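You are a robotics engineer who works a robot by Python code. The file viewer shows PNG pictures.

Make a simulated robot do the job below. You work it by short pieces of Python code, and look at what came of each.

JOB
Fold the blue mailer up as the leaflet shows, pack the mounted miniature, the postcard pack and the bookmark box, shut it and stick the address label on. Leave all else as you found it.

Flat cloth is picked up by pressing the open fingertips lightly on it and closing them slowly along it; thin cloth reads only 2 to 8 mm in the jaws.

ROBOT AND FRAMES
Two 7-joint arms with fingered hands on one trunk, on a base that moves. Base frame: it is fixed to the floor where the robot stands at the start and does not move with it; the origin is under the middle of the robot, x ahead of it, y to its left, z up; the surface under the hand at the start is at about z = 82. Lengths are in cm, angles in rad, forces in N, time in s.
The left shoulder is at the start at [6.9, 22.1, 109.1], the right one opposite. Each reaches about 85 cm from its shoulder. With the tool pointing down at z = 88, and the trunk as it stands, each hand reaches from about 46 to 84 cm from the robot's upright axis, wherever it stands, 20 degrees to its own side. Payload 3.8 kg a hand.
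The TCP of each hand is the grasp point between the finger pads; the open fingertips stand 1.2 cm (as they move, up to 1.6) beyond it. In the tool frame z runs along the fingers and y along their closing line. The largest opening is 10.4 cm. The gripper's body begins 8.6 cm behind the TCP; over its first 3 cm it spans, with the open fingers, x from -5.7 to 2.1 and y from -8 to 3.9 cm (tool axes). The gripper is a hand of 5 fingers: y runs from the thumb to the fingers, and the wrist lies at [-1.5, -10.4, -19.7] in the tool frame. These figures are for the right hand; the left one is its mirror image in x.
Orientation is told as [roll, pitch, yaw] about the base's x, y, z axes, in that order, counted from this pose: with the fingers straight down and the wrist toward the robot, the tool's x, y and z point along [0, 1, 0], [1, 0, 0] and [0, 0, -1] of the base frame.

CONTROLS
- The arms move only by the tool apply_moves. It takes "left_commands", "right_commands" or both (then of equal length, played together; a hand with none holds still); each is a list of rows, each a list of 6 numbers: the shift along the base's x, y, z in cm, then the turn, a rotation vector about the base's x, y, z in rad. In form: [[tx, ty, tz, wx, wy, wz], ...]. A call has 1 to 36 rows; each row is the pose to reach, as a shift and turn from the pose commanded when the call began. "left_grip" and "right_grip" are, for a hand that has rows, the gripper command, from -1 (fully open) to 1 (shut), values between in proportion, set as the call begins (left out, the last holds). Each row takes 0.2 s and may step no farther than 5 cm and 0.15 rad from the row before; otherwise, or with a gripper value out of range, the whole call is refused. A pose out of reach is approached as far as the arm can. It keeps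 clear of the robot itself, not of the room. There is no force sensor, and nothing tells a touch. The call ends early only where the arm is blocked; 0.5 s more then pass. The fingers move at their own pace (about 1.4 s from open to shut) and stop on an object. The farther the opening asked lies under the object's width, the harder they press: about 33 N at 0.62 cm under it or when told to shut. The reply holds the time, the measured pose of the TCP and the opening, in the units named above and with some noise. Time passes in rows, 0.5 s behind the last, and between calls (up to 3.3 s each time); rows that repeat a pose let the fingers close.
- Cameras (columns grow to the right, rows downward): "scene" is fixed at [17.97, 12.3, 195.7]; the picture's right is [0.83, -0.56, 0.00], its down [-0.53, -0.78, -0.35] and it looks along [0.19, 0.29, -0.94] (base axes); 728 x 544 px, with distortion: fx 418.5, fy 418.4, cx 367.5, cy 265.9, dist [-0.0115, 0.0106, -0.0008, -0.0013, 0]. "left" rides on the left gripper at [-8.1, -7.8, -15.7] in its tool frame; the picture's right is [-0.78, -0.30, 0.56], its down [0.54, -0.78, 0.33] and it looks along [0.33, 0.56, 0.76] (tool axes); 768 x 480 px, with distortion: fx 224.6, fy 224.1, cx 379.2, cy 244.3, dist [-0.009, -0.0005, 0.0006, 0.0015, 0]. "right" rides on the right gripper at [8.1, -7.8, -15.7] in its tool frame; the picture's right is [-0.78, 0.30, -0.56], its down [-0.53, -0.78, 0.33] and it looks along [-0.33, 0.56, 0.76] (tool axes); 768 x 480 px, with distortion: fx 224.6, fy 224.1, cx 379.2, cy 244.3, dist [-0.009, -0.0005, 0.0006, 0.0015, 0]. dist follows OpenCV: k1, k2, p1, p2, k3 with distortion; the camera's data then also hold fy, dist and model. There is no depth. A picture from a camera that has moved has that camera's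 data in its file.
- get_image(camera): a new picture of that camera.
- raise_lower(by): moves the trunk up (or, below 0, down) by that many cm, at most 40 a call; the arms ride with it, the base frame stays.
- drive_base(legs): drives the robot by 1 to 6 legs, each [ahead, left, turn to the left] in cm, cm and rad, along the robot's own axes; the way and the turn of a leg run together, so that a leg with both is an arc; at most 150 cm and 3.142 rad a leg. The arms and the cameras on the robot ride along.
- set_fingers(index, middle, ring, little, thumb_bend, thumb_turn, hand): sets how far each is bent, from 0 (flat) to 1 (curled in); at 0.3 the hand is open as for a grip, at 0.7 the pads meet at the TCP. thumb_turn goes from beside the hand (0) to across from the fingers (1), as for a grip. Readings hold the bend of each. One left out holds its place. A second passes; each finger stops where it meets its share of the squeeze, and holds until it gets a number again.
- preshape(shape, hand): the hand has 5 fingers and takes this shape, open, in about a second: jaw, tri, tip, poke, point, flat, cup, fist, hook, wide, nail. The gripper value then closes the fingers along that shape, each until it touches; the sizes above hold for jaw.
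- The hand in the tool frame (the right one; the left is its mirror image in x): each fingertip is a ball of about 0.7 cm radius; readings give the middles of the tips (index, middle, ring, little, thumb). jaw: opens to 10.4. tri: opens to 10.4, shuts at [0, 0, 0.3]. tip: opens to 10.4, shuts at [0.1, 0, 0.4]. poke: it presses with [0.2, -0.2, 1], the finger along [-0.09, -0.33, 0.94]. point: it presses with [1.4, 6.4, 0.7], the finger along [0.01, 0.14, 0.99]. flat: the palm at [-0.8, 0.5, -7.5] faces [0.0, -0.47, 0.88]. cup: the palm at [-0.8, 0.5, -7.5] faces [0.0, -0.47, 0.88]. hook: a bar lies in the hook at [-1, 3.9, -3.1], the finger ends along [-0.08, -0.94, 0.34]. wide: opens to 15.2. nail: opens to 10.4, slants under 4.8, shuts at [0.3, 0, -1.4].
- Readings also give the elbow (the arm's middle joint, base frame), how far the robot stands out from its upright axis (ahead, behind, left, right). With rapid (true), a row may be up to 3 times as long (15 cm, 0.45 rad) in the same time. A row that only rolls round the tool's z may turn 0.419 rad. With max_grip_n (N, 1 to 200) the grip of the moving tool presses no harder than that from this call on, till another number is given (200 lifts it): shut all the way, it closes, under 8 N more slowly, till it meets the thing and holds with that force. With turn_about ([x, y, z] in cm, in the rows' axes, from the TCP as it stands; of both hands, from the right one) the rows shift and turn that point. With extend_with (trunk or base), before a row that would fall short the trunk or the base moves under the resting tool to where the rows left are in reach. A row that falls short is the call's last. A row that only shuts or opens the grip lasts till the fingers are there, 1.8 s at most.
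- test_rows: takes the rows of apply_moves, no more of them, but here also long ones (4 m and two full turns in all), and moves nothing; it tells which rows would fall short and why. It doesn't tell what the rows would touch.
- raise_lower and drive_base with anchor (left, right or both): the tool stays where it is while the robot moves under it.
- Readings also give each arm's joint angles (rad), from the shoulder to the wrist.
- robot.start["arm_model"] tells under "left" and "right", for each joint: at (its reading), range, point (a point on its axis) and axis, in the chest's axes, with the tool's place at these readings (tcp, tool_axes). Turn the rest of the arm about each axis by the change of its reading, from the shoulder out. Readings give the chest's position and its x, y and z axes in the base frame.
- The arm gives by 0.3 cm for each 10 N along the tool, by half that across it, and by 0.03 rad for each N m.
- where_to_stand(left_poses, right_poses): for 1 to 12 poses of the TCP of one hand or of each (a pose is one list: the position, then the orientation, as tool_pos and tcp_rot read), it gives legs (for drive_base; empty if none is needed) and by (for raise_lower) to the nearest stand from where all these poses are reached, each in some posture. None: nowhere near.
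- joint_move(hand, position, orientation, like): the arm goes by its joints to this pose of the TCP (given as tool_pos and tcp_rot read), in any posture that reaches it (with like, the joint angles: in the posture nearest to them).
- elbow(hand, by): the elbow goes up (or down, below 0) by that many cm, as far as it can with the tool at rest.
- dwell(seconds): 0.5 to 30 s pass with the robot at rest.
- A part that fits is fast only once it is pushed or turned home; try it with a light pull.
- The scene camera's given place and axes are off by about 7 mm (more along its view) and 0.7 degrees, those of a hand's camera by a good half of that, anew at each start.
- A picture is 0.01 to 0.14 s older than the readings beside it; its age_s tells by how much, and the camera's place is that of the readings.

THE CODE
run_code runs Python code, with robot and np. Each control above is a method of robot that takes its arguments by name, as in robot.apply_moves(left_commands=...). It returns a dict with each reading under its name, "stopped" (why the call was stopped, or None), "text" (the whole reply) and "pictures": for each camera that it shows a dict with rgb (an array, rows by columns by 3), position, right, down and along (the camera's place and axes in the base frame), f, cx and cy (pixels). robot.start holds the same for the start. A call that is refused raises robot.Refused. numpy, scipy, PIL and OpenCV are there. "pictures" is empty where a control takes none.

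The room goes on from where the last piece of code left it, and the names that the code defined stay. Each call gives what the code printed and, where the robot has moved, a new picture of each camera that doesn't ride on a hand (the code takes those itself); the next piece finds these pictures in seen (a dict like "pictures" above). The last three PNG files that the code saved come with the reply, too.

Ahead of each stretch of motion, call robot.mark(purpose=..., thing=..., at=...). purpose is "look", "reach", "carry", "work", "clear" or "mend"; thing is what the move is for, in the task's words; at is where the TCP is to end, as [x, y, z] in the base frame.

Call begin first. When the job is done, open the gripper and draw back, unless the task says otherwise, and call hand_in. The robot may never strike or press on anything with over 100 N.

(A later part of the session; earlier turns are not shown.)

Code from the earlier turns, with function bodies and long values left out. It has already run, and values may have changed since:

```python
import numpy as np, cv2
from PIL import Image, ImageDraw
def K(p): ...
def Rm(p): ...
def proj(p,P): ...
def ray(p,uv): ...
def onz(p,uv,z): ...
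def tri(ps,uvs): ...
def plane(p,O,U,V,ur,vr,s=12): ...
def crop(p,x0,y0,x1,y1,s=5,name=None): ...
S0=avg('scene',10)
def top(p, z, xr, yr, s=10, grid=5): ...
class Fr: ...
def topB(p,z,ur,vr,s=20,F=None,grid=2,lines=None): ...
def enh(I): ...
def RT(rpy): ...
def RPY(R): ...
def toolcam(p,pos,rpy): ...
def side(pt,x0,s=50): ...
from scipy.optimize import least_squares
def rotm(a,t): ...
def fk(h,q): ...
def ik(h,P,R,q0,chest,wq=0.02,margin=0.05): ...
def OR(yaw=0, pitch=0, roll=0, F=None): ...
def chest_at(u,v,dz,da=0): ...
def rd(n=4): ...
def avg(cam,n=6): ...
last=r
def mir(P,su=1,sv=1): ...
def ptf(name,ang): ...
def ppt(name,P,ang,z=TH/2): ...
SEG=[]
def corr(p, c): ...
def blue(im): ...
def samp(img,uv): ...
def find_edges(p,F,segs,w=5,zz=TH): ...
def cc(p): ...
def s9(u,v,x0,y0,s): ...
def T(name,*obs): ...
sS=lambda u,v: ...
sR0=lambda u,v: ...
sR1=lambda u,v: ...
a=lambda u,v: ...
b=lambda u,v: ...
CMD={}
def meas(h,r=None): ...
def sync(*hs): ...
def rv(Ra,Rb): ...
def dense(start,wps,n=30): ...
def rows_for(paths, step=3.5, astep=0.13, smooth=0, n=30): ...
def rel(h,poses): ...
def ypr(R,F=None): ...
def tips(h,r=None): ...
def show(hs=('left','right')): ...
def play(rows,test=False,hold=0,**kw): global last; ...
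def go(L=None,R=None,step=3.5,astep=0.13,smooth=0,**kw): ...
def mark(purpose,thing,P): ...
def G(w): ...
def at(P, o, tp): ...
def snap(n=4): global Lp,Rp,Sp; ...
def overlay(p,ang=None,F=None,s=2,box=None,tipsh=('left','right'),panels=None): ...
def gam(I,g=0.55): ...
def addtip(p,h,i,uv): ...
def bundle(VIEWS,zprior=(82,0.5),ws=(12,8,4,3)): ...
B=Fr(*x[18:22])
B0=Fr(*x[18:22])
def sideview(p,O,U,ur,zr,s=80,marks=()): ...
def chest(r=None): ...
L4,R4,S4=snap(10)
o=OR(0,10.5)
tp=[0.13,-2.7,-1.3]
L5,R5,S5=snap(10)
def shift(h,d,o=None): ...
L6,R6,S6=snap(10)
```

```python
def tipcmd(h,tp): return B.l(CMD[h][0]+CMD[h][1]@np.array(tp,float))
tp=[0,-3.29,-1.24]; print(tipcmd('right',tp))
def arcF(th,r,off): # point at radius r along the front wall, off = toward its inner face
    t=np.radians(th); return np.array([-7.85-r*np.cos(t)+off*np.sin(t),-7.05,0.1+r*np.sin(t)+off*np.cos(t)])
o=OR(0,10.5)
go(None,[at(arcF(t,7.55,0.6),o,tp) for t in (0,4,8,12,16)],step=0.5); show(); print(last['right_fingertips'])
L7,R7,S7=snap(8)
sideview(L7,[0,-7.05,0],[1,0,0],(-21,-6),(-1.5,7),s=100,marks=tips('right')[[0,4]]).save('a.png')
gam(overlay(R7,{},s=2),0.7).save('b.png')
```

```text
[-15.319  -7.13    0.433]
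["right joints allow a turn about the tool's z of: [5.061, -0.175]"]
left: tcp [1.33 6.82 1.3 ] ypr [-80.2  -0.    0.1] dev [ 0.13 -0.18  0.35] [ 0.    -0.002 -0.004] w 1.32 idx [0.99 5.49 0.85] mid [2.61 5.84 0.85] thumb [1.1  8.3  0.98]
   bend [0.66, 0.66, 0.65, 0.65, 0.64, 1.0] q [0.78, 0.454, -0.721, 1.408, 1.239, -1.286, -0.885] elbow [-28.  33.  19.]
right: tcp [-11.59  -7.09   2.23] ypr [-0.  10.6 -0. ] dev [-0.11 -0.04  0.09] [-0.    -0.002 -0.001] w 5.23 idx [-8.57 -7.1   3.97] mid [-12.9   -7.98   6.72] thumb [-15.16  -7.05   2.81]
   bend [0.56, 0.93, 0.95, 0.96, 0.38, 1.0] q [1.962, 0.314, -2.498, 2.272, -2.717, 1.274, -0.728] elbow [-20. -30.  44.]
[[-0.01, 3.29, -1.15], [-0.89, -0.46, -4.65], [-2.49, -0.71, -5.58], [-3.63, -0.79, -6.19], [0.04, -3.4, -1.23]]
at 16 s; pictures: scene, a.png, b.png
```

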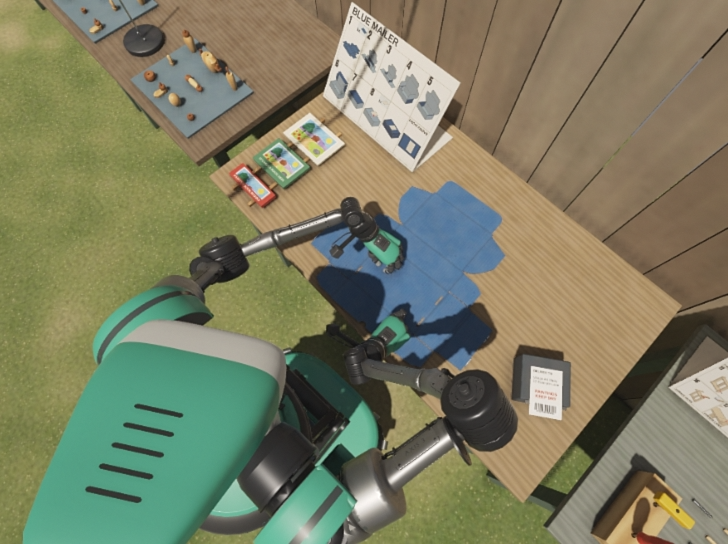

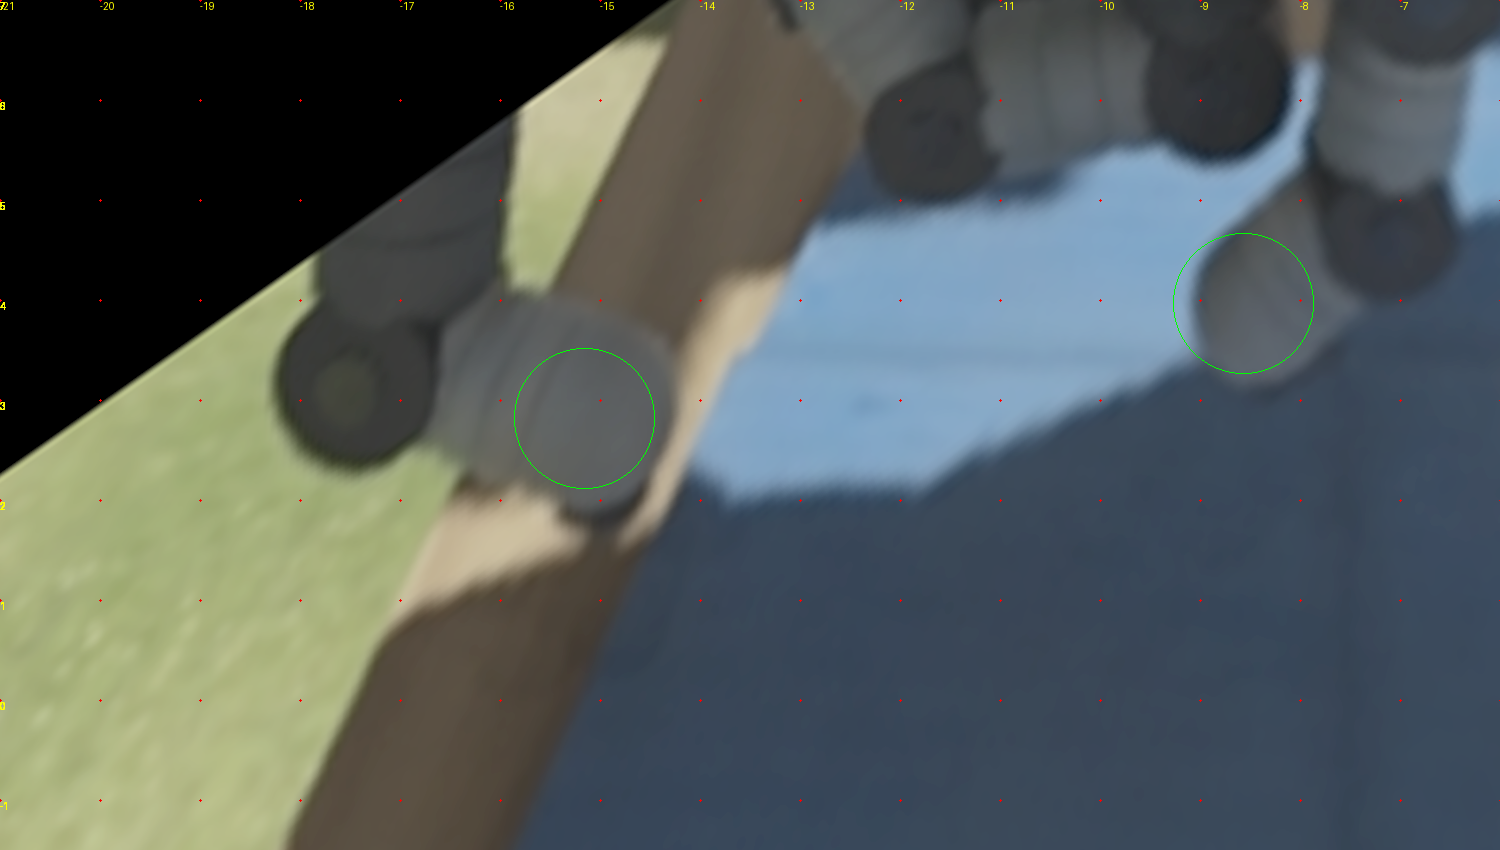

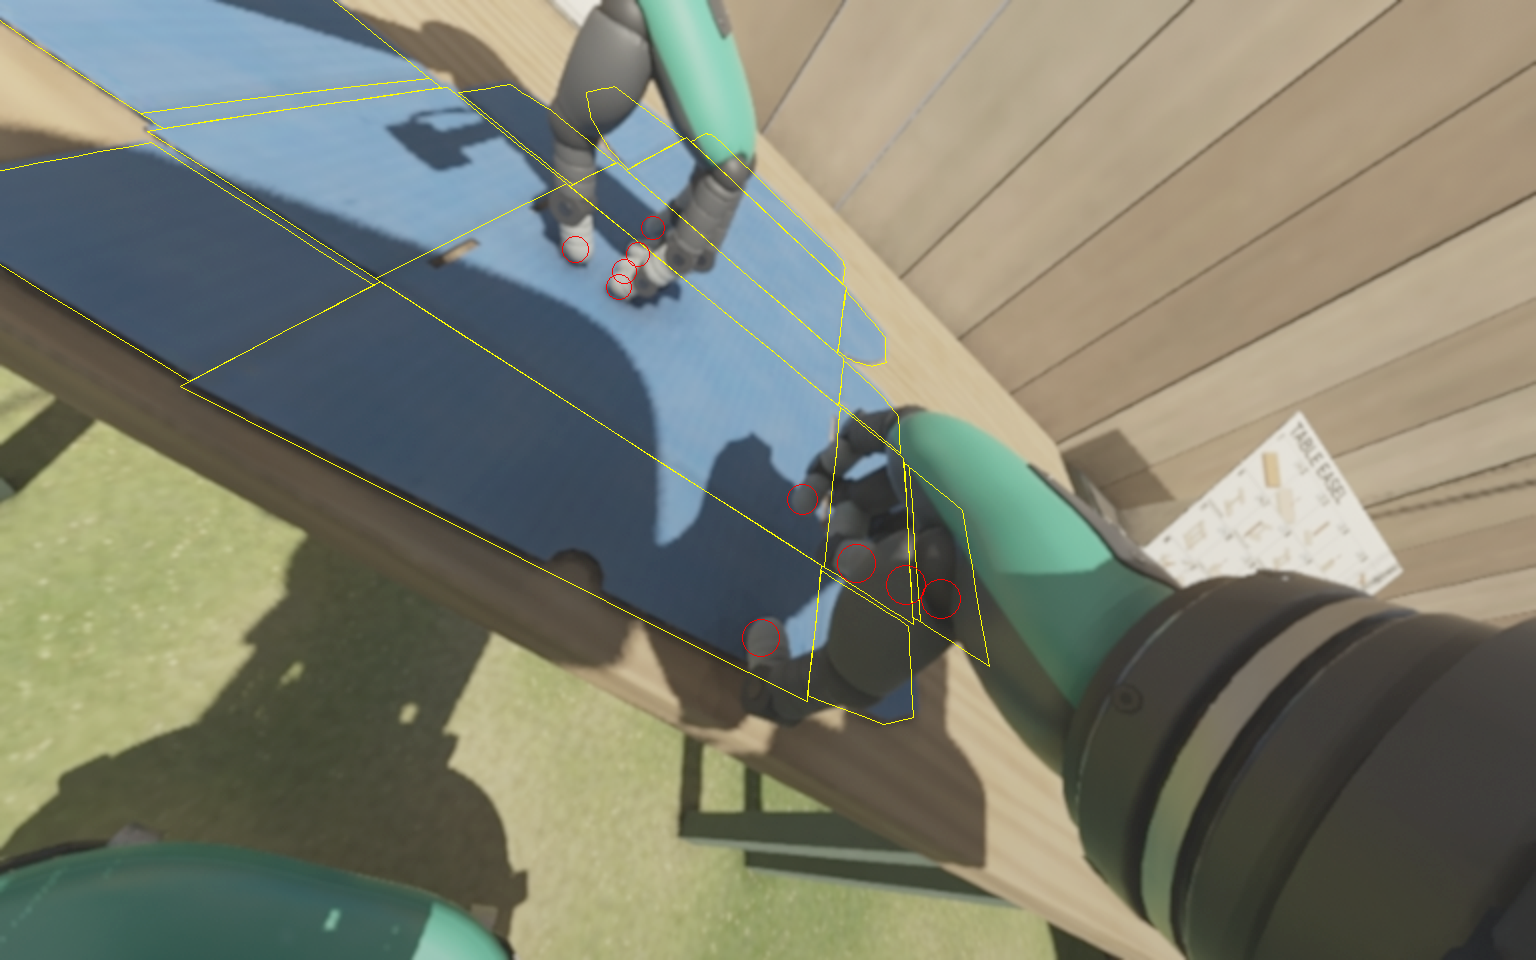

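```python
mark('carry','blue mailer',[-12,7,1.1])
p0=B.l(CMD['left'][0])
go([([p0[0],p0[1],1.1],OR(-80,0)),([p0[0]-13.2,p0[1]+0.9,1.1],OR(-84.2,0))],None,step=[0.5,1.4]); show()
L8,R8,S8=snap(6)
topB(cc(S8),0,(-35,40),(-40,45),16,grid=5).save('a.png')
gam(overlay(R8,None,s=2),0.8).save('b.png')
```

```text
["left joints allow a turn about the tool's z of: [2.793, -2.618]"]
left: tcp [-11.89   7.65   1.33] ypr [-84.4  -0.    0.5] dev [ 0.11 -0.25  0.23] [ 0.001 -0.008 -0.003] w 1.08 idx [-12.34   6.29   0.93] mid [-10.68   6.58   0.89] thumb [-11.88   8.93   1.01]
   bend [0.65, 0.66, 0.65, 0.65, 0.66, 1.0] q [0.473, 0.723, -0.686, 1.963, 1.22, -1.244, -0.723] elbow [-36.  40.  17.]
right: tcp [-11.56  -7.1    2.22] ypr [-0.  10.6 -0. ] dev [-0.08 -0.05  0.08] [-0.    -0.002 -0.001] w 5.23 idx [-8.54 -7.11  3.96] mid [-12.87  -7.99   6.71] thumb [-15.13  -7.06   2.8 ]
   bend [0.56, 0.93, 0.95, 0.96, 0.38, 1.0] q [1.962, 0.314, -2.498, 2.272, -2.717, 1.274, -0.728] elbow [-20. -30.  44.]
at 19 s; pictures: scene, a.png, b.png
```

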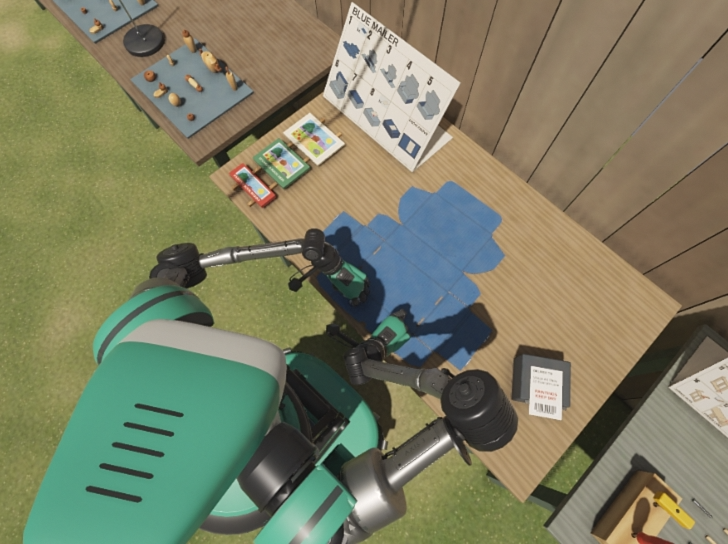

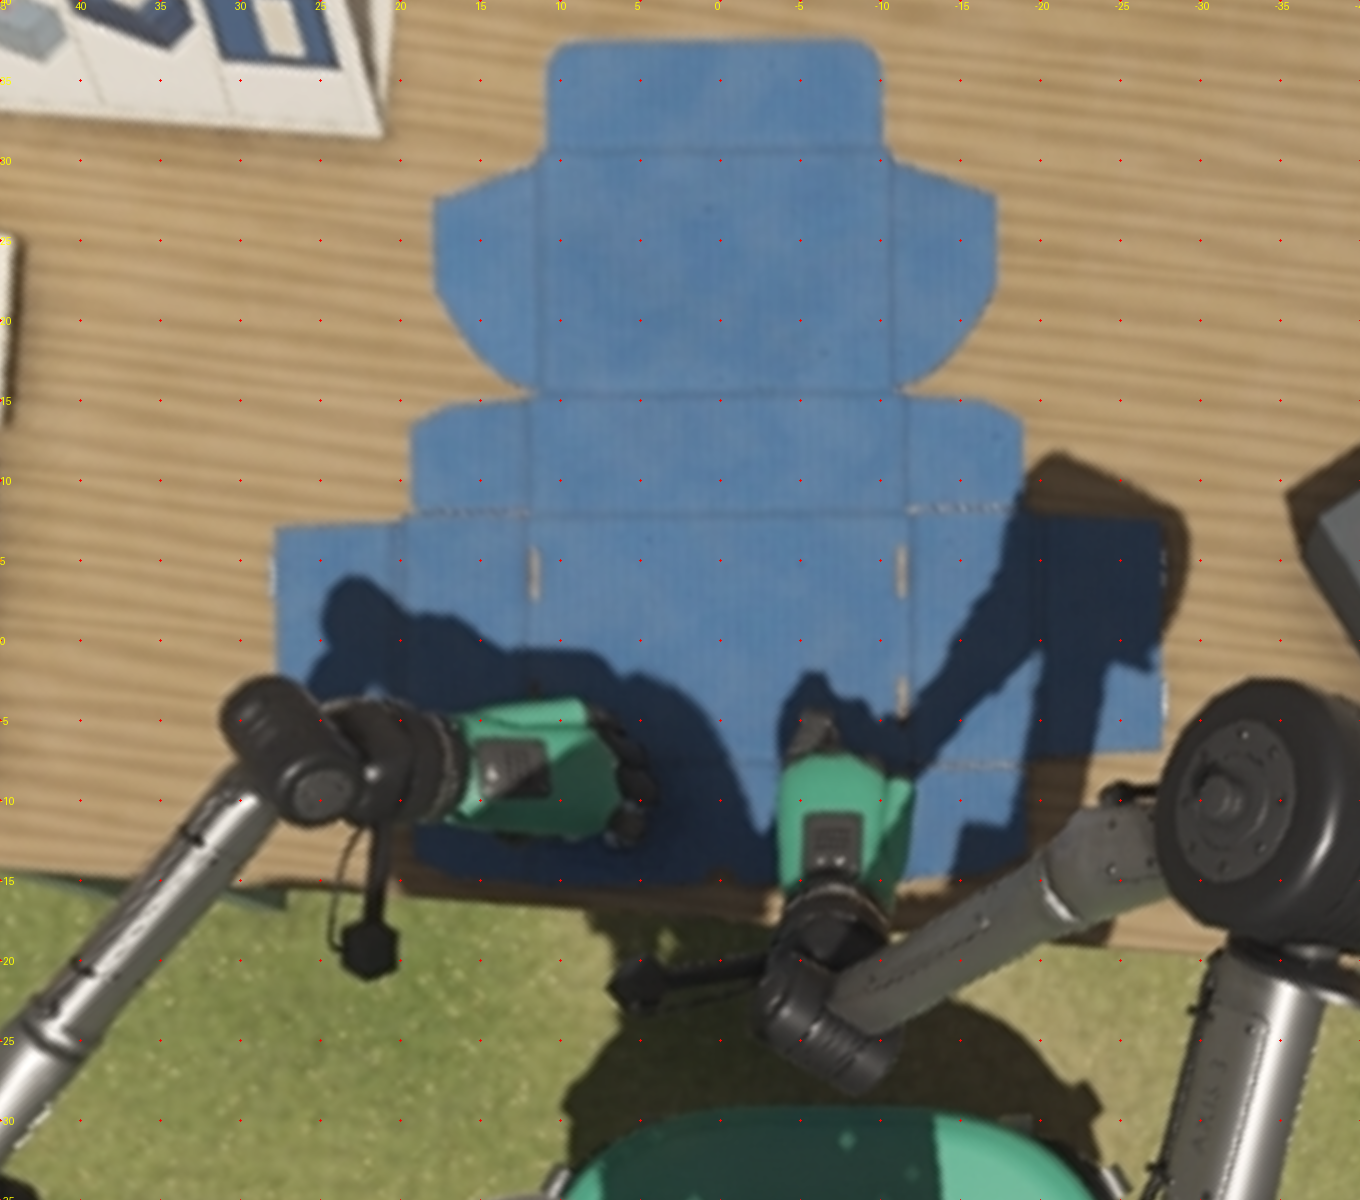

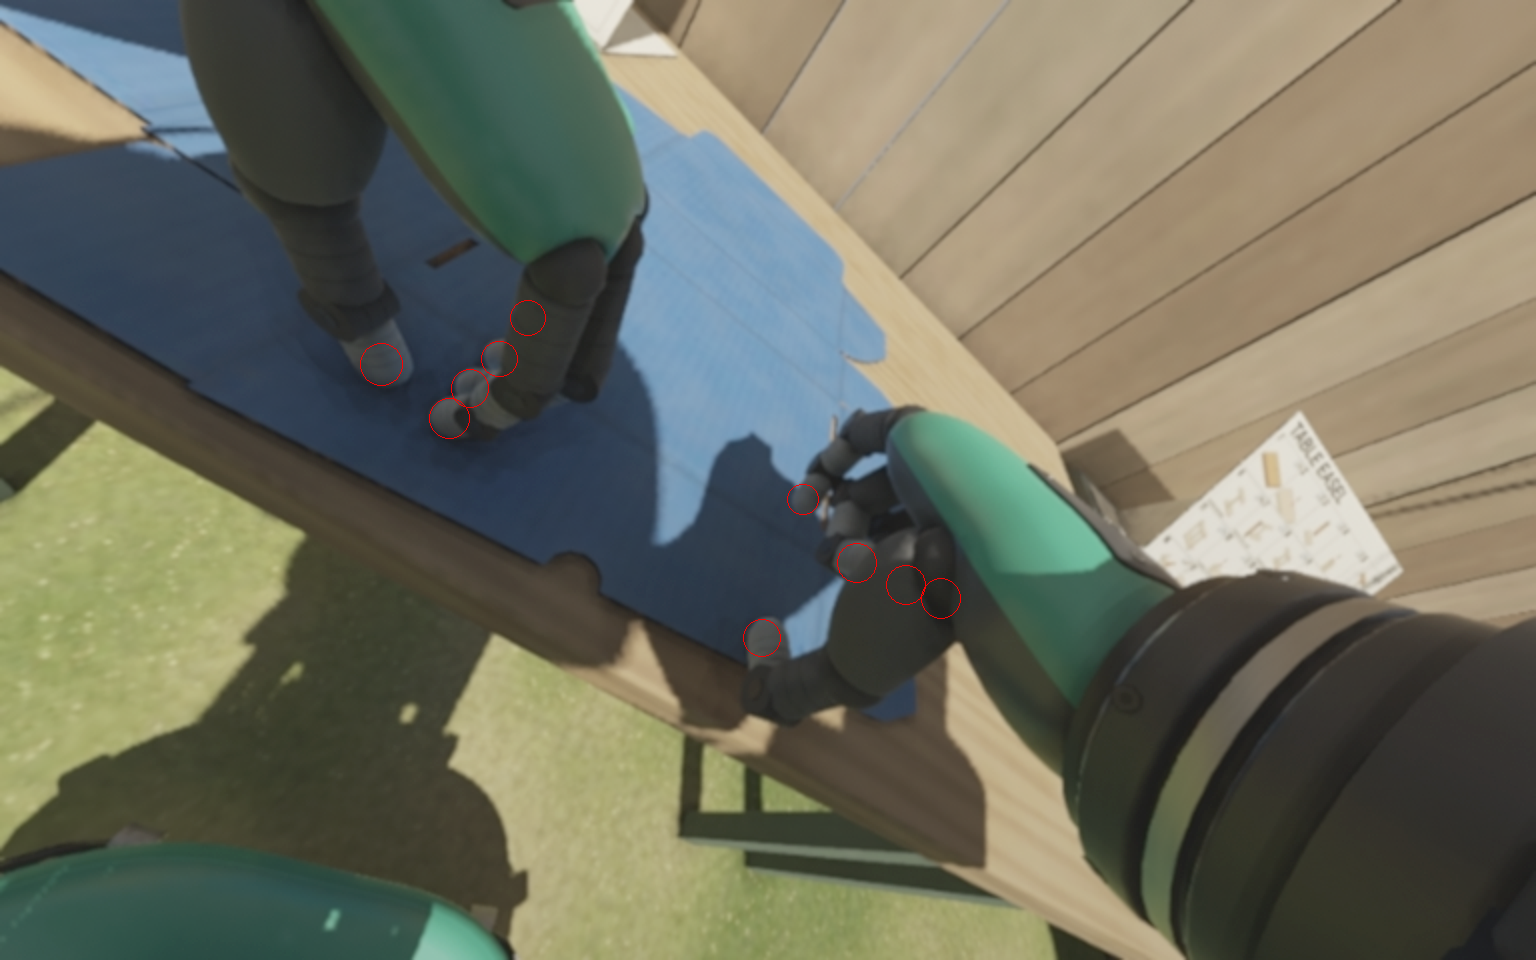

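```python
mark('mend','blue mailer',[1.5,5,1.0])
go([([-11,7.5,3],OR(-84,0)),([0.5,5,3],OR(-84,0)),([1.5,5,1.7],OR(-84,0)),([1.5,5,0.95],OR(-84,0))],None,step=[2,3,1.5,0.4],left_grip=G(9.3)); show(['left'])
mark('carry','blue mailer',[-2,5,1.0])
go([([-2,5.25,0.95],OR(-85.1,0))],None,step=0.9); show(['left'])
L8,R8,S8=snap(4)
overlay(S8,{},s=5,box=(290,160,530,390)).save('a.png')
```

```text
["left joints allow a turn about the tool's z of: [1.047, -2.967]"]
left: tcp [1.49 4.83 1.23] ypr [-84.4   0.5   0.2] dev [-0.01 -0.17  0.28] [-0.009 -0.005 -0.007] w 9.33 idx [ 1.39 -0.44  0.91] mid [ 3.13 -0.28  0.89] thumb [ 1.03 10.22  0.86]
   bend [0.34, 0.35, 0.34, 0.34, 0.33, 0.98] q [0.815, 0.396, -0.742, 1.344, 1.255, -1.304, -0.955] elbow [-27.  31.  19.]
["left joints allow a turn about the tool's z of: [2.269, -2.618]"]
left: tcp [-1.79  5.09  1.26] ypr [-84.8   0.7   0.3] dev [ 0.21 -0.16  0.31] [-0.012 -0.006  0.005] w 9.33 idx [-1.93 -0.19  0.96] mid [-0.17 -0.36  0.99] thumb [-2.36 10.6   0.95]
   bend [0.34, 0.32, 0.34, 0.34, 0.35, 0.98] q [0.728, 0.469, -0.735, 1.517, 1.246, -1.299, -0.89] elbow [-29.  33.  18.]
at 22 s; pictures: scene, a.png
```

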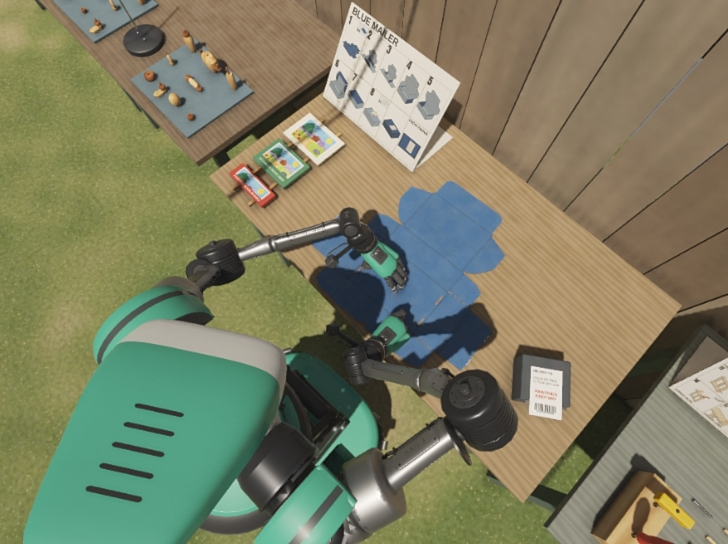

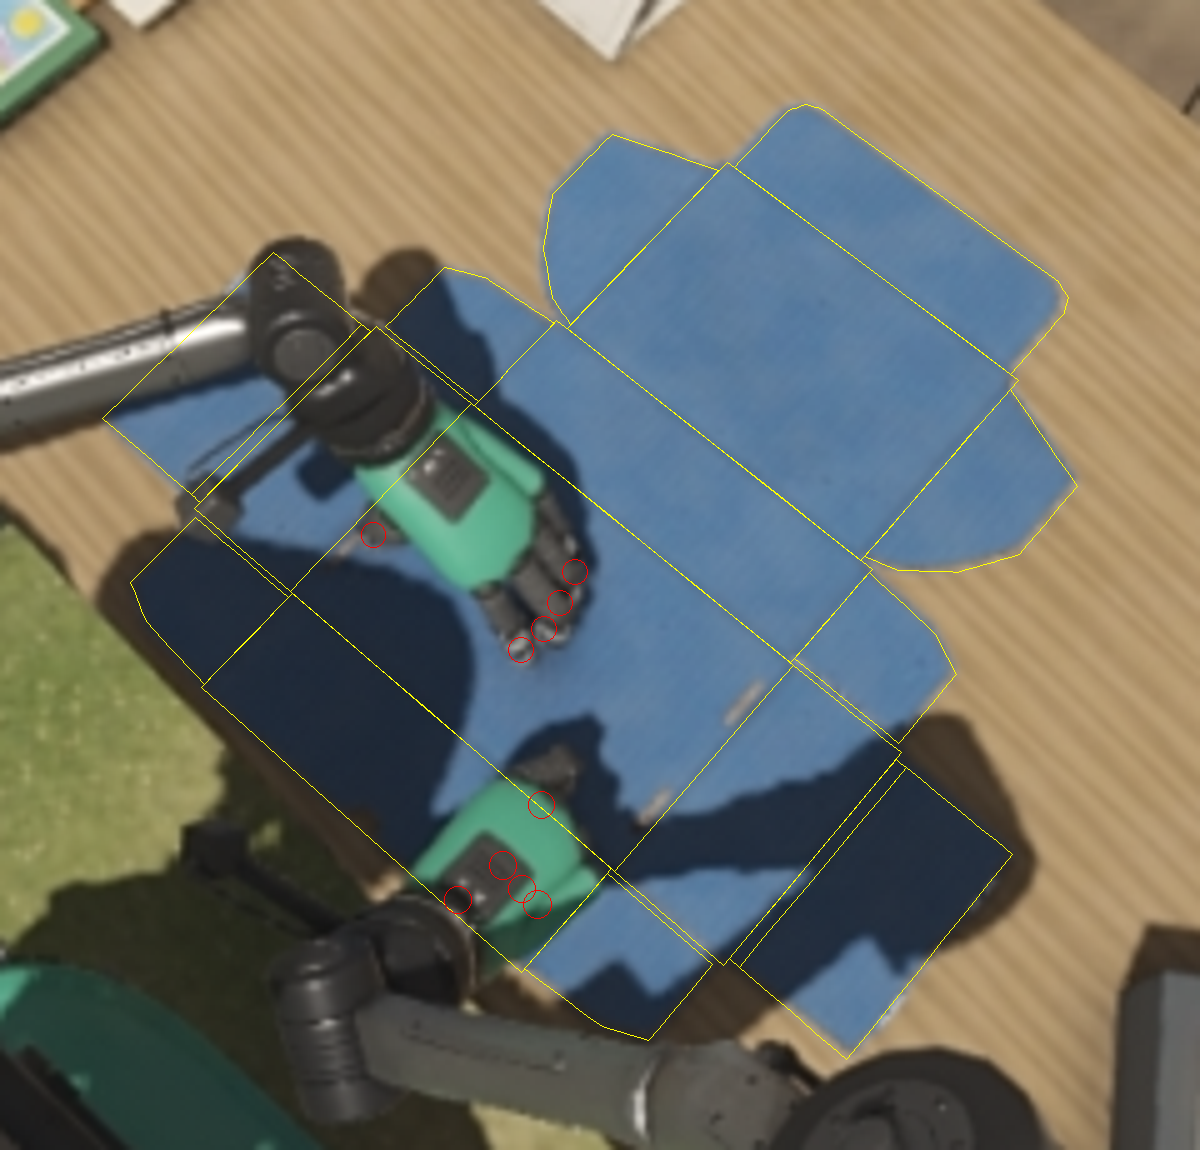

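```python
thL=[0,-5.35,0.3]; ixR=[0.09,5.68,0.31]
oL=OR(-84,9); oR=OR(0,-7)
Lw=[([-1.5,6,3.2],OR(-85,2)),at([8.8,23.5,2.6],oL,thL),at([8.8,24,1.2],oL,thL),at([8.8,24,0.6],oL,thL)]
Rw=[([-10,-8.5,4],OR(0,8)),at([9.2,-23.5,2.6],oR,ixR),at([9.2,-24,1.2],oR,ixR),at([9.2,-24,0.6],oR,ixR)]
L2w=[at([-4.0,24.8,0.6],oL,thL)]; R2w=[at([-7.5,-23.2,0.6],oR,ixR)]
go(Lw+L2w,Rw+R2w,step=[2,3.5,1.2,0.4,1.4],test=True)
mark('reach','blue mailer',[3.5,-24,1.5])
go(Lw,Rw,step=[2,3.5,1.2,0.4],right_grip=-1); show()
L8,R8,S8=snap(4)
I=Image.new('RGB',(1536,960)); I.paste(gam(overlay(L8,{},s=3,box=(260,160,516,480)),0.8),(0,0)); I.paste(gam(overlay(R8,{},s=3,box=(260,160,516,480)),0.8),(768,0)); I.save('a.png')
```

```text
22 rows: every row is in reach
left fingertips at the last pose, as now bent (base frame): [[37.4, 51.2, 84.3], [39.1, 51.5, 84.4], [40.6, 52.3, 84.7], [41.9, 53.2, 86.3], [34.4, 61.5, 82.7]]
right fingertips at the last pose, as now bent (base frame): [[40.3, 13.3, 84.5], [37.4, 11.7, 88.5], [37.6, 10.1, 89.4], [37.9, 8.9, 90.0], [33.9, 11.8, 85.4]]
["left joints allow a turn about the tool's z of: [0.175, -3.491]", "right joints allow a turn about the tool's z of: [2.269, -0.349]"]
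left: tcp [ 9.53 18.52  1.73] ypr [-84.2   8.9   0. ] dev [ 0.18 -0.28 -0.  ] [ 0.002  0.    -0.003] w 9.46 idx [ 9.46 13.12  2.18] mid [11.19 13.36  2.2 ] thumb [ 9.09 23.84  0.59]
   bend [0.34, 0.34, 0.34, 0.34, 0.33, 0.98] q [1.037, 0.389, -0.59, 0.681, 1.492, -1.426, -1.524] elbow [-23.  31.  24.]
right: tcp [  3.64 -24.07   1.69] ypr [-0.  -6.9 -0.1] dev [0.04 0.02 0.09] [-0.001 -0.001 -0.001] w 9.81 idx [  9.39 -24.1    0.85] mid [  3.75 -24.96   6.36] thumb [ -2.37 -24.06   2.3 ]
   bend [0.3, 0.93, 0.95, 0.96, 0.34, 0.97] q [1.765, 0.88, -2.168, 1.682, -2.105, 0.738, -2.016] elbow [-27. -43.  39.]
at 24 s; pictures: scene, a.png
```

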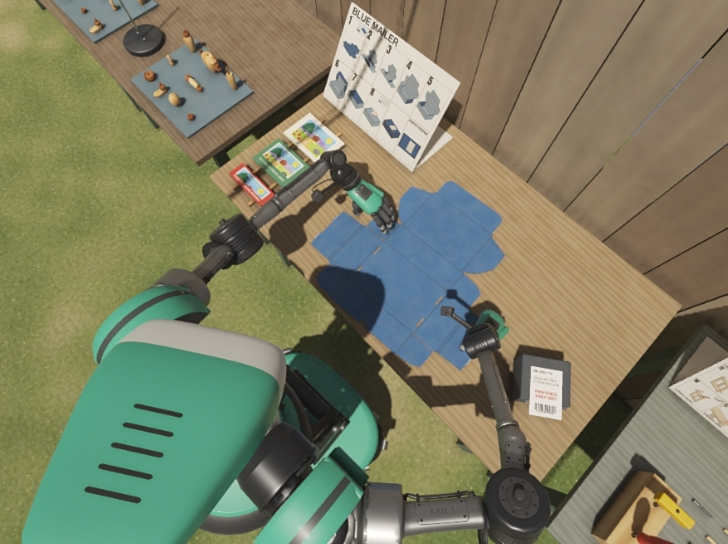

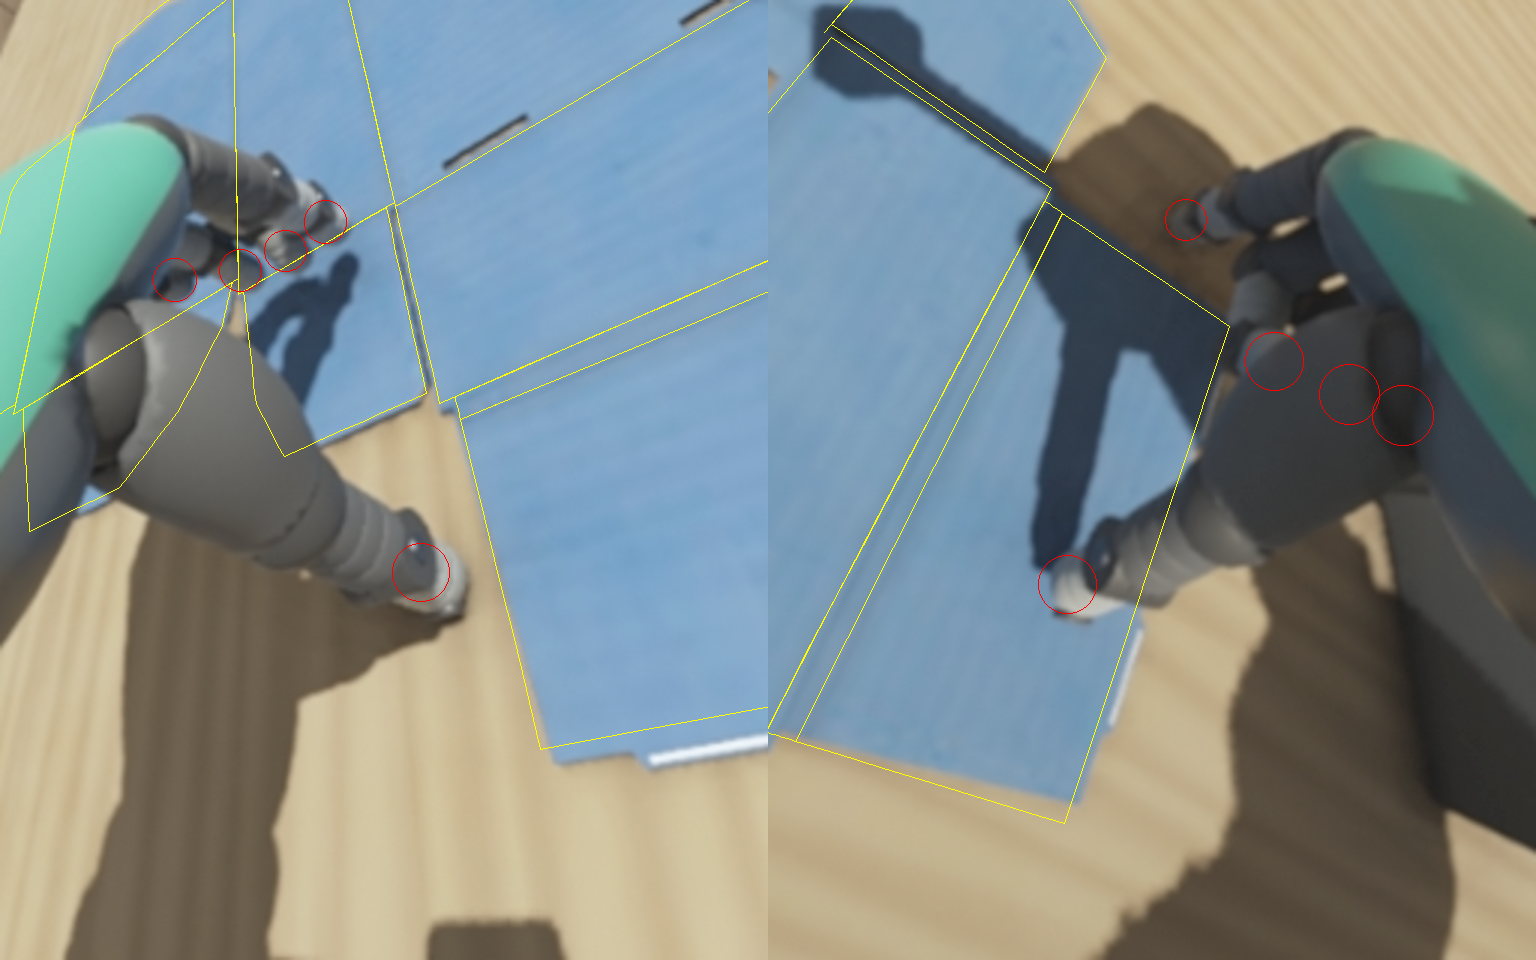

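```python
print(last['right_fingertips'][0],last['left_fingertips'][4])
mark('carry','blue mailer',[-13,-23.2,1.5])
Lw=[at([7.9,24,0.5],oL,thL),at([-4.1,24.8,0.5],oL,thL)]; Rw=[at([8.3,-24,0.42],oR,ixR),at([-7.5,-23.2,0.42],oR,ixR)]
go(Lw,Rw,step=[0.6,1.3]); show()
L9,R9,S9=snap(4)
topB(cc(S9),0,(-35,40),(-40,45),16,grid=5).save('a.png')
gam(overlay(R9,None,s=2),0.8).save('b.png')
```

```text
[-0.02, 5.81, 0.14] [0.11, -5.45, 0.3]
["left joints allow a turn about the tool's z of: [2.094, -2.967]", "right joints allow a turn about the tool's z of: [5.411, -0.698]"]
left: tcp [-3.52 19.66  1.74] ypr [-84.3   8.8   0.1] dev [0.04 0.06 0.11] [ 0.004 -0.002 -0.004] w 9.27 idx [-3.6  14.26  2.18] mid [-1.86 14.49  2.21] thumb [-3.94 24.98  0.61]
   bend [0.34, 0.34, 0.34, 0.34, 0.35, 0.98] q [0.515, 0.744, -0.445, 1.539, 1.569, -1.347, -1.218] elbow [-35.  41.  19.]
right: tcp [-13.25 -23.38   1.54] ypr [-0.  -6.8 -0.1] dev [-0.15 -0.09  0.12] [-0.001 -0.003 -0.001] w 9.05 idx [ -7.65 -23.4    0.65] mid [-13.16 -24.27   6.21] thumb [-19.27 -23.37   2.14]
   bend [0.33, 0.93, 0.95, 0.96, 0.34, 0.97] q [1.653, 1.302, -2.133, 2.316, -2.545, 0.988, -1.772] elbow [-37. -50.  36.]
at 28 s; pictures: scene, a.png, b.png
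```

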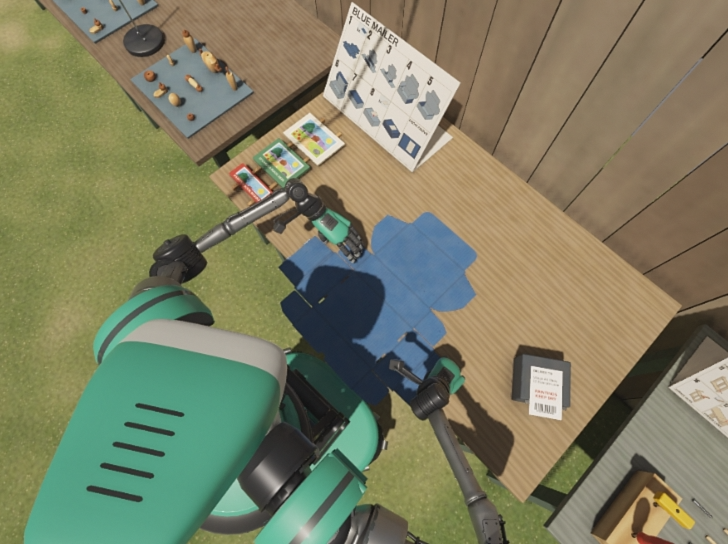

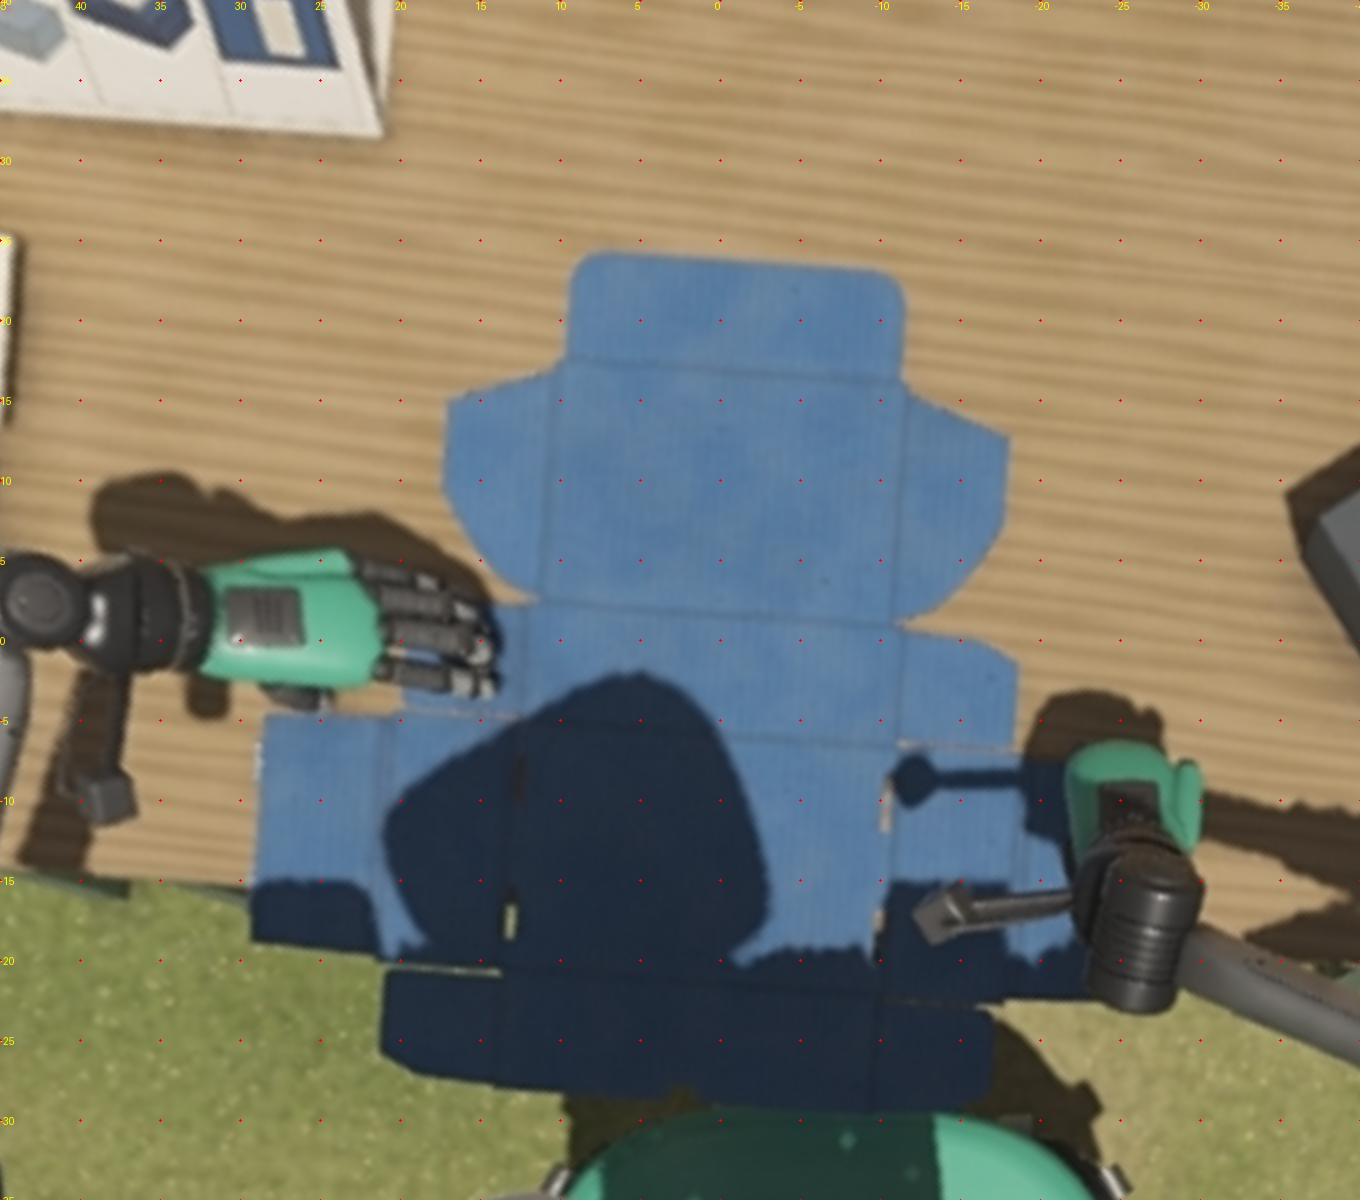

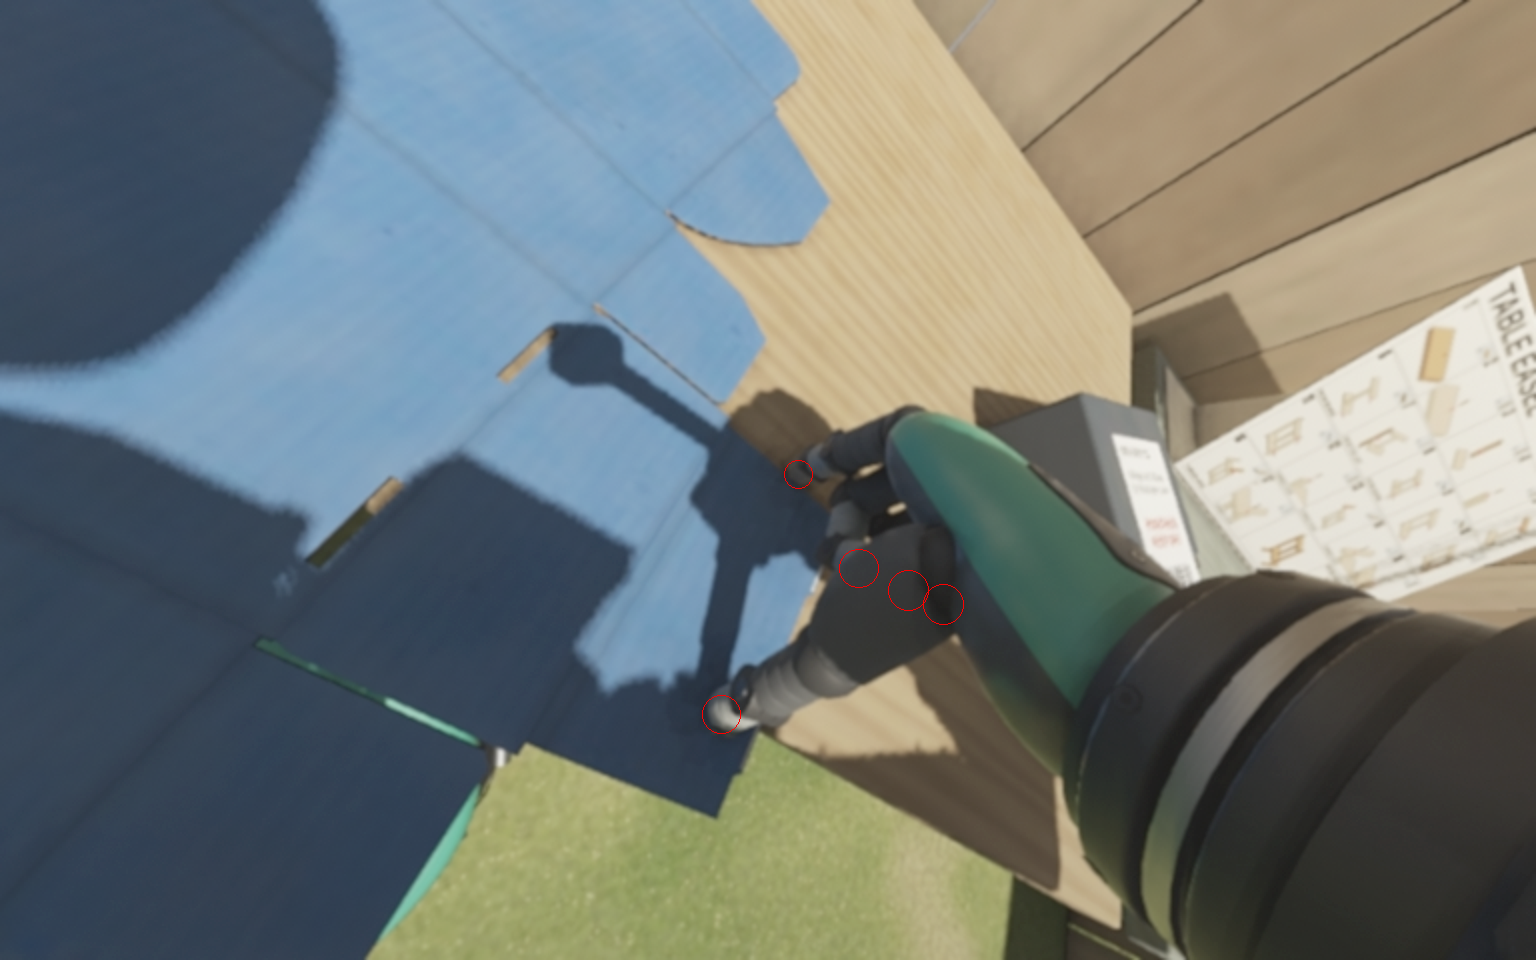

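```python
def fitflat(views,F0,segs=SEG,ws=(8,4,3)):
    x=np.array([F0.o[0],F0.o[1],F0.a]); z=F0.o[2]
    for w in ws:
        OB=[find_edges(cc(p),Fr(*x,z),segs,w if p['cam']!='scene' else min(w,4)) for p in views]
        OB=[(cc(p),)+tuple(np.array(a) for a in zip(*o)) for p,o in zip(views,OB) if len(o)]
        s=least_squares(lambda x:np.concatenate([((proj(q,Fr(*x,z).w(P))-uv)*n).sum(1) for q,P,uv,n in OB]),x,loss='soft_l1'); x=s.x
    print([len(o[1]) for o in OB],np.std(s.fun)); return Fr(*x,z)
o=B0.w([-13.5,1.25,0])
B=fitflat([S9,L9,R9],Fr(o[0],o[1],B0.a-np.radians(4),B0.o[2]),[s for s in SEG if s[0][0]>-8])
print(B.o,np.degrees(B.a),B0.l(B.o)); show()
print('table',B.l(onz(cc(S0),[(209.5,175.5),(523,501.5),(681,305.5)],B.o[2])))
print('edge',B.l(onz(cc(R9),[(379,367),(560,463)],B.o[2])))
gam(overlay(L9,{},s=2),0.8).save('a.png');gam(overlay(R9,{},s=2),0.8).save('b.png')
```

```text
[77, 50, 37] 0.7742040116954315
[30.826 36.587 82.11 ] 9.681073447244863 [-13.484   1.471   0.   ]
left: tcp [ 8.66 18.85  1.74] ypr [-80.2   8.8   0.1] dev [0.03 0.07 0.11] [ 0.004 -0.001 -0.004] w 9.27 idx [ 8.96 13.45  2.18] mid [10.67 13.81  2.21] thumb [ 7.86 24.13  0.61]
   bend [0.34, 0.34, 0.34, 0.34, 0.35, 0.98] q [0.515, 0.744, -0.445, 1.539, 1.569, -1.347, -1.218] elbow [-25.  38.  19.]
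right: tcp [  1.99 -24.77   1.54] ypr [ 4.  -6.8 -0.1] dev [-0.15 -0.1   0.12] [-0.001 -0.003 -0.001] w 9.05 idx [  7.58 -24.39   0.65] mid [  2.14 -25.65   6.21] thumb [ -4.01 -25.18   2.14]
   bend [0.33, 0.93, 0.95, 0.96, 0.34, 0.97] q [1.653, 1.302, -2.133, 2.316, -2.545, 0.988, -1.772] elbow [-20. -53.  36.]
table [[ -3.187  66.144   0.   ]
 [ -3.453 -59.468   0.   ]
 [ 66.046 -59.589   0.   ]]
edge [[ -3.855 -28.364   0.   ]
 [ -3.42  -59.519   0.   ]]
at 28 s; pictures: a.png, b.png
```

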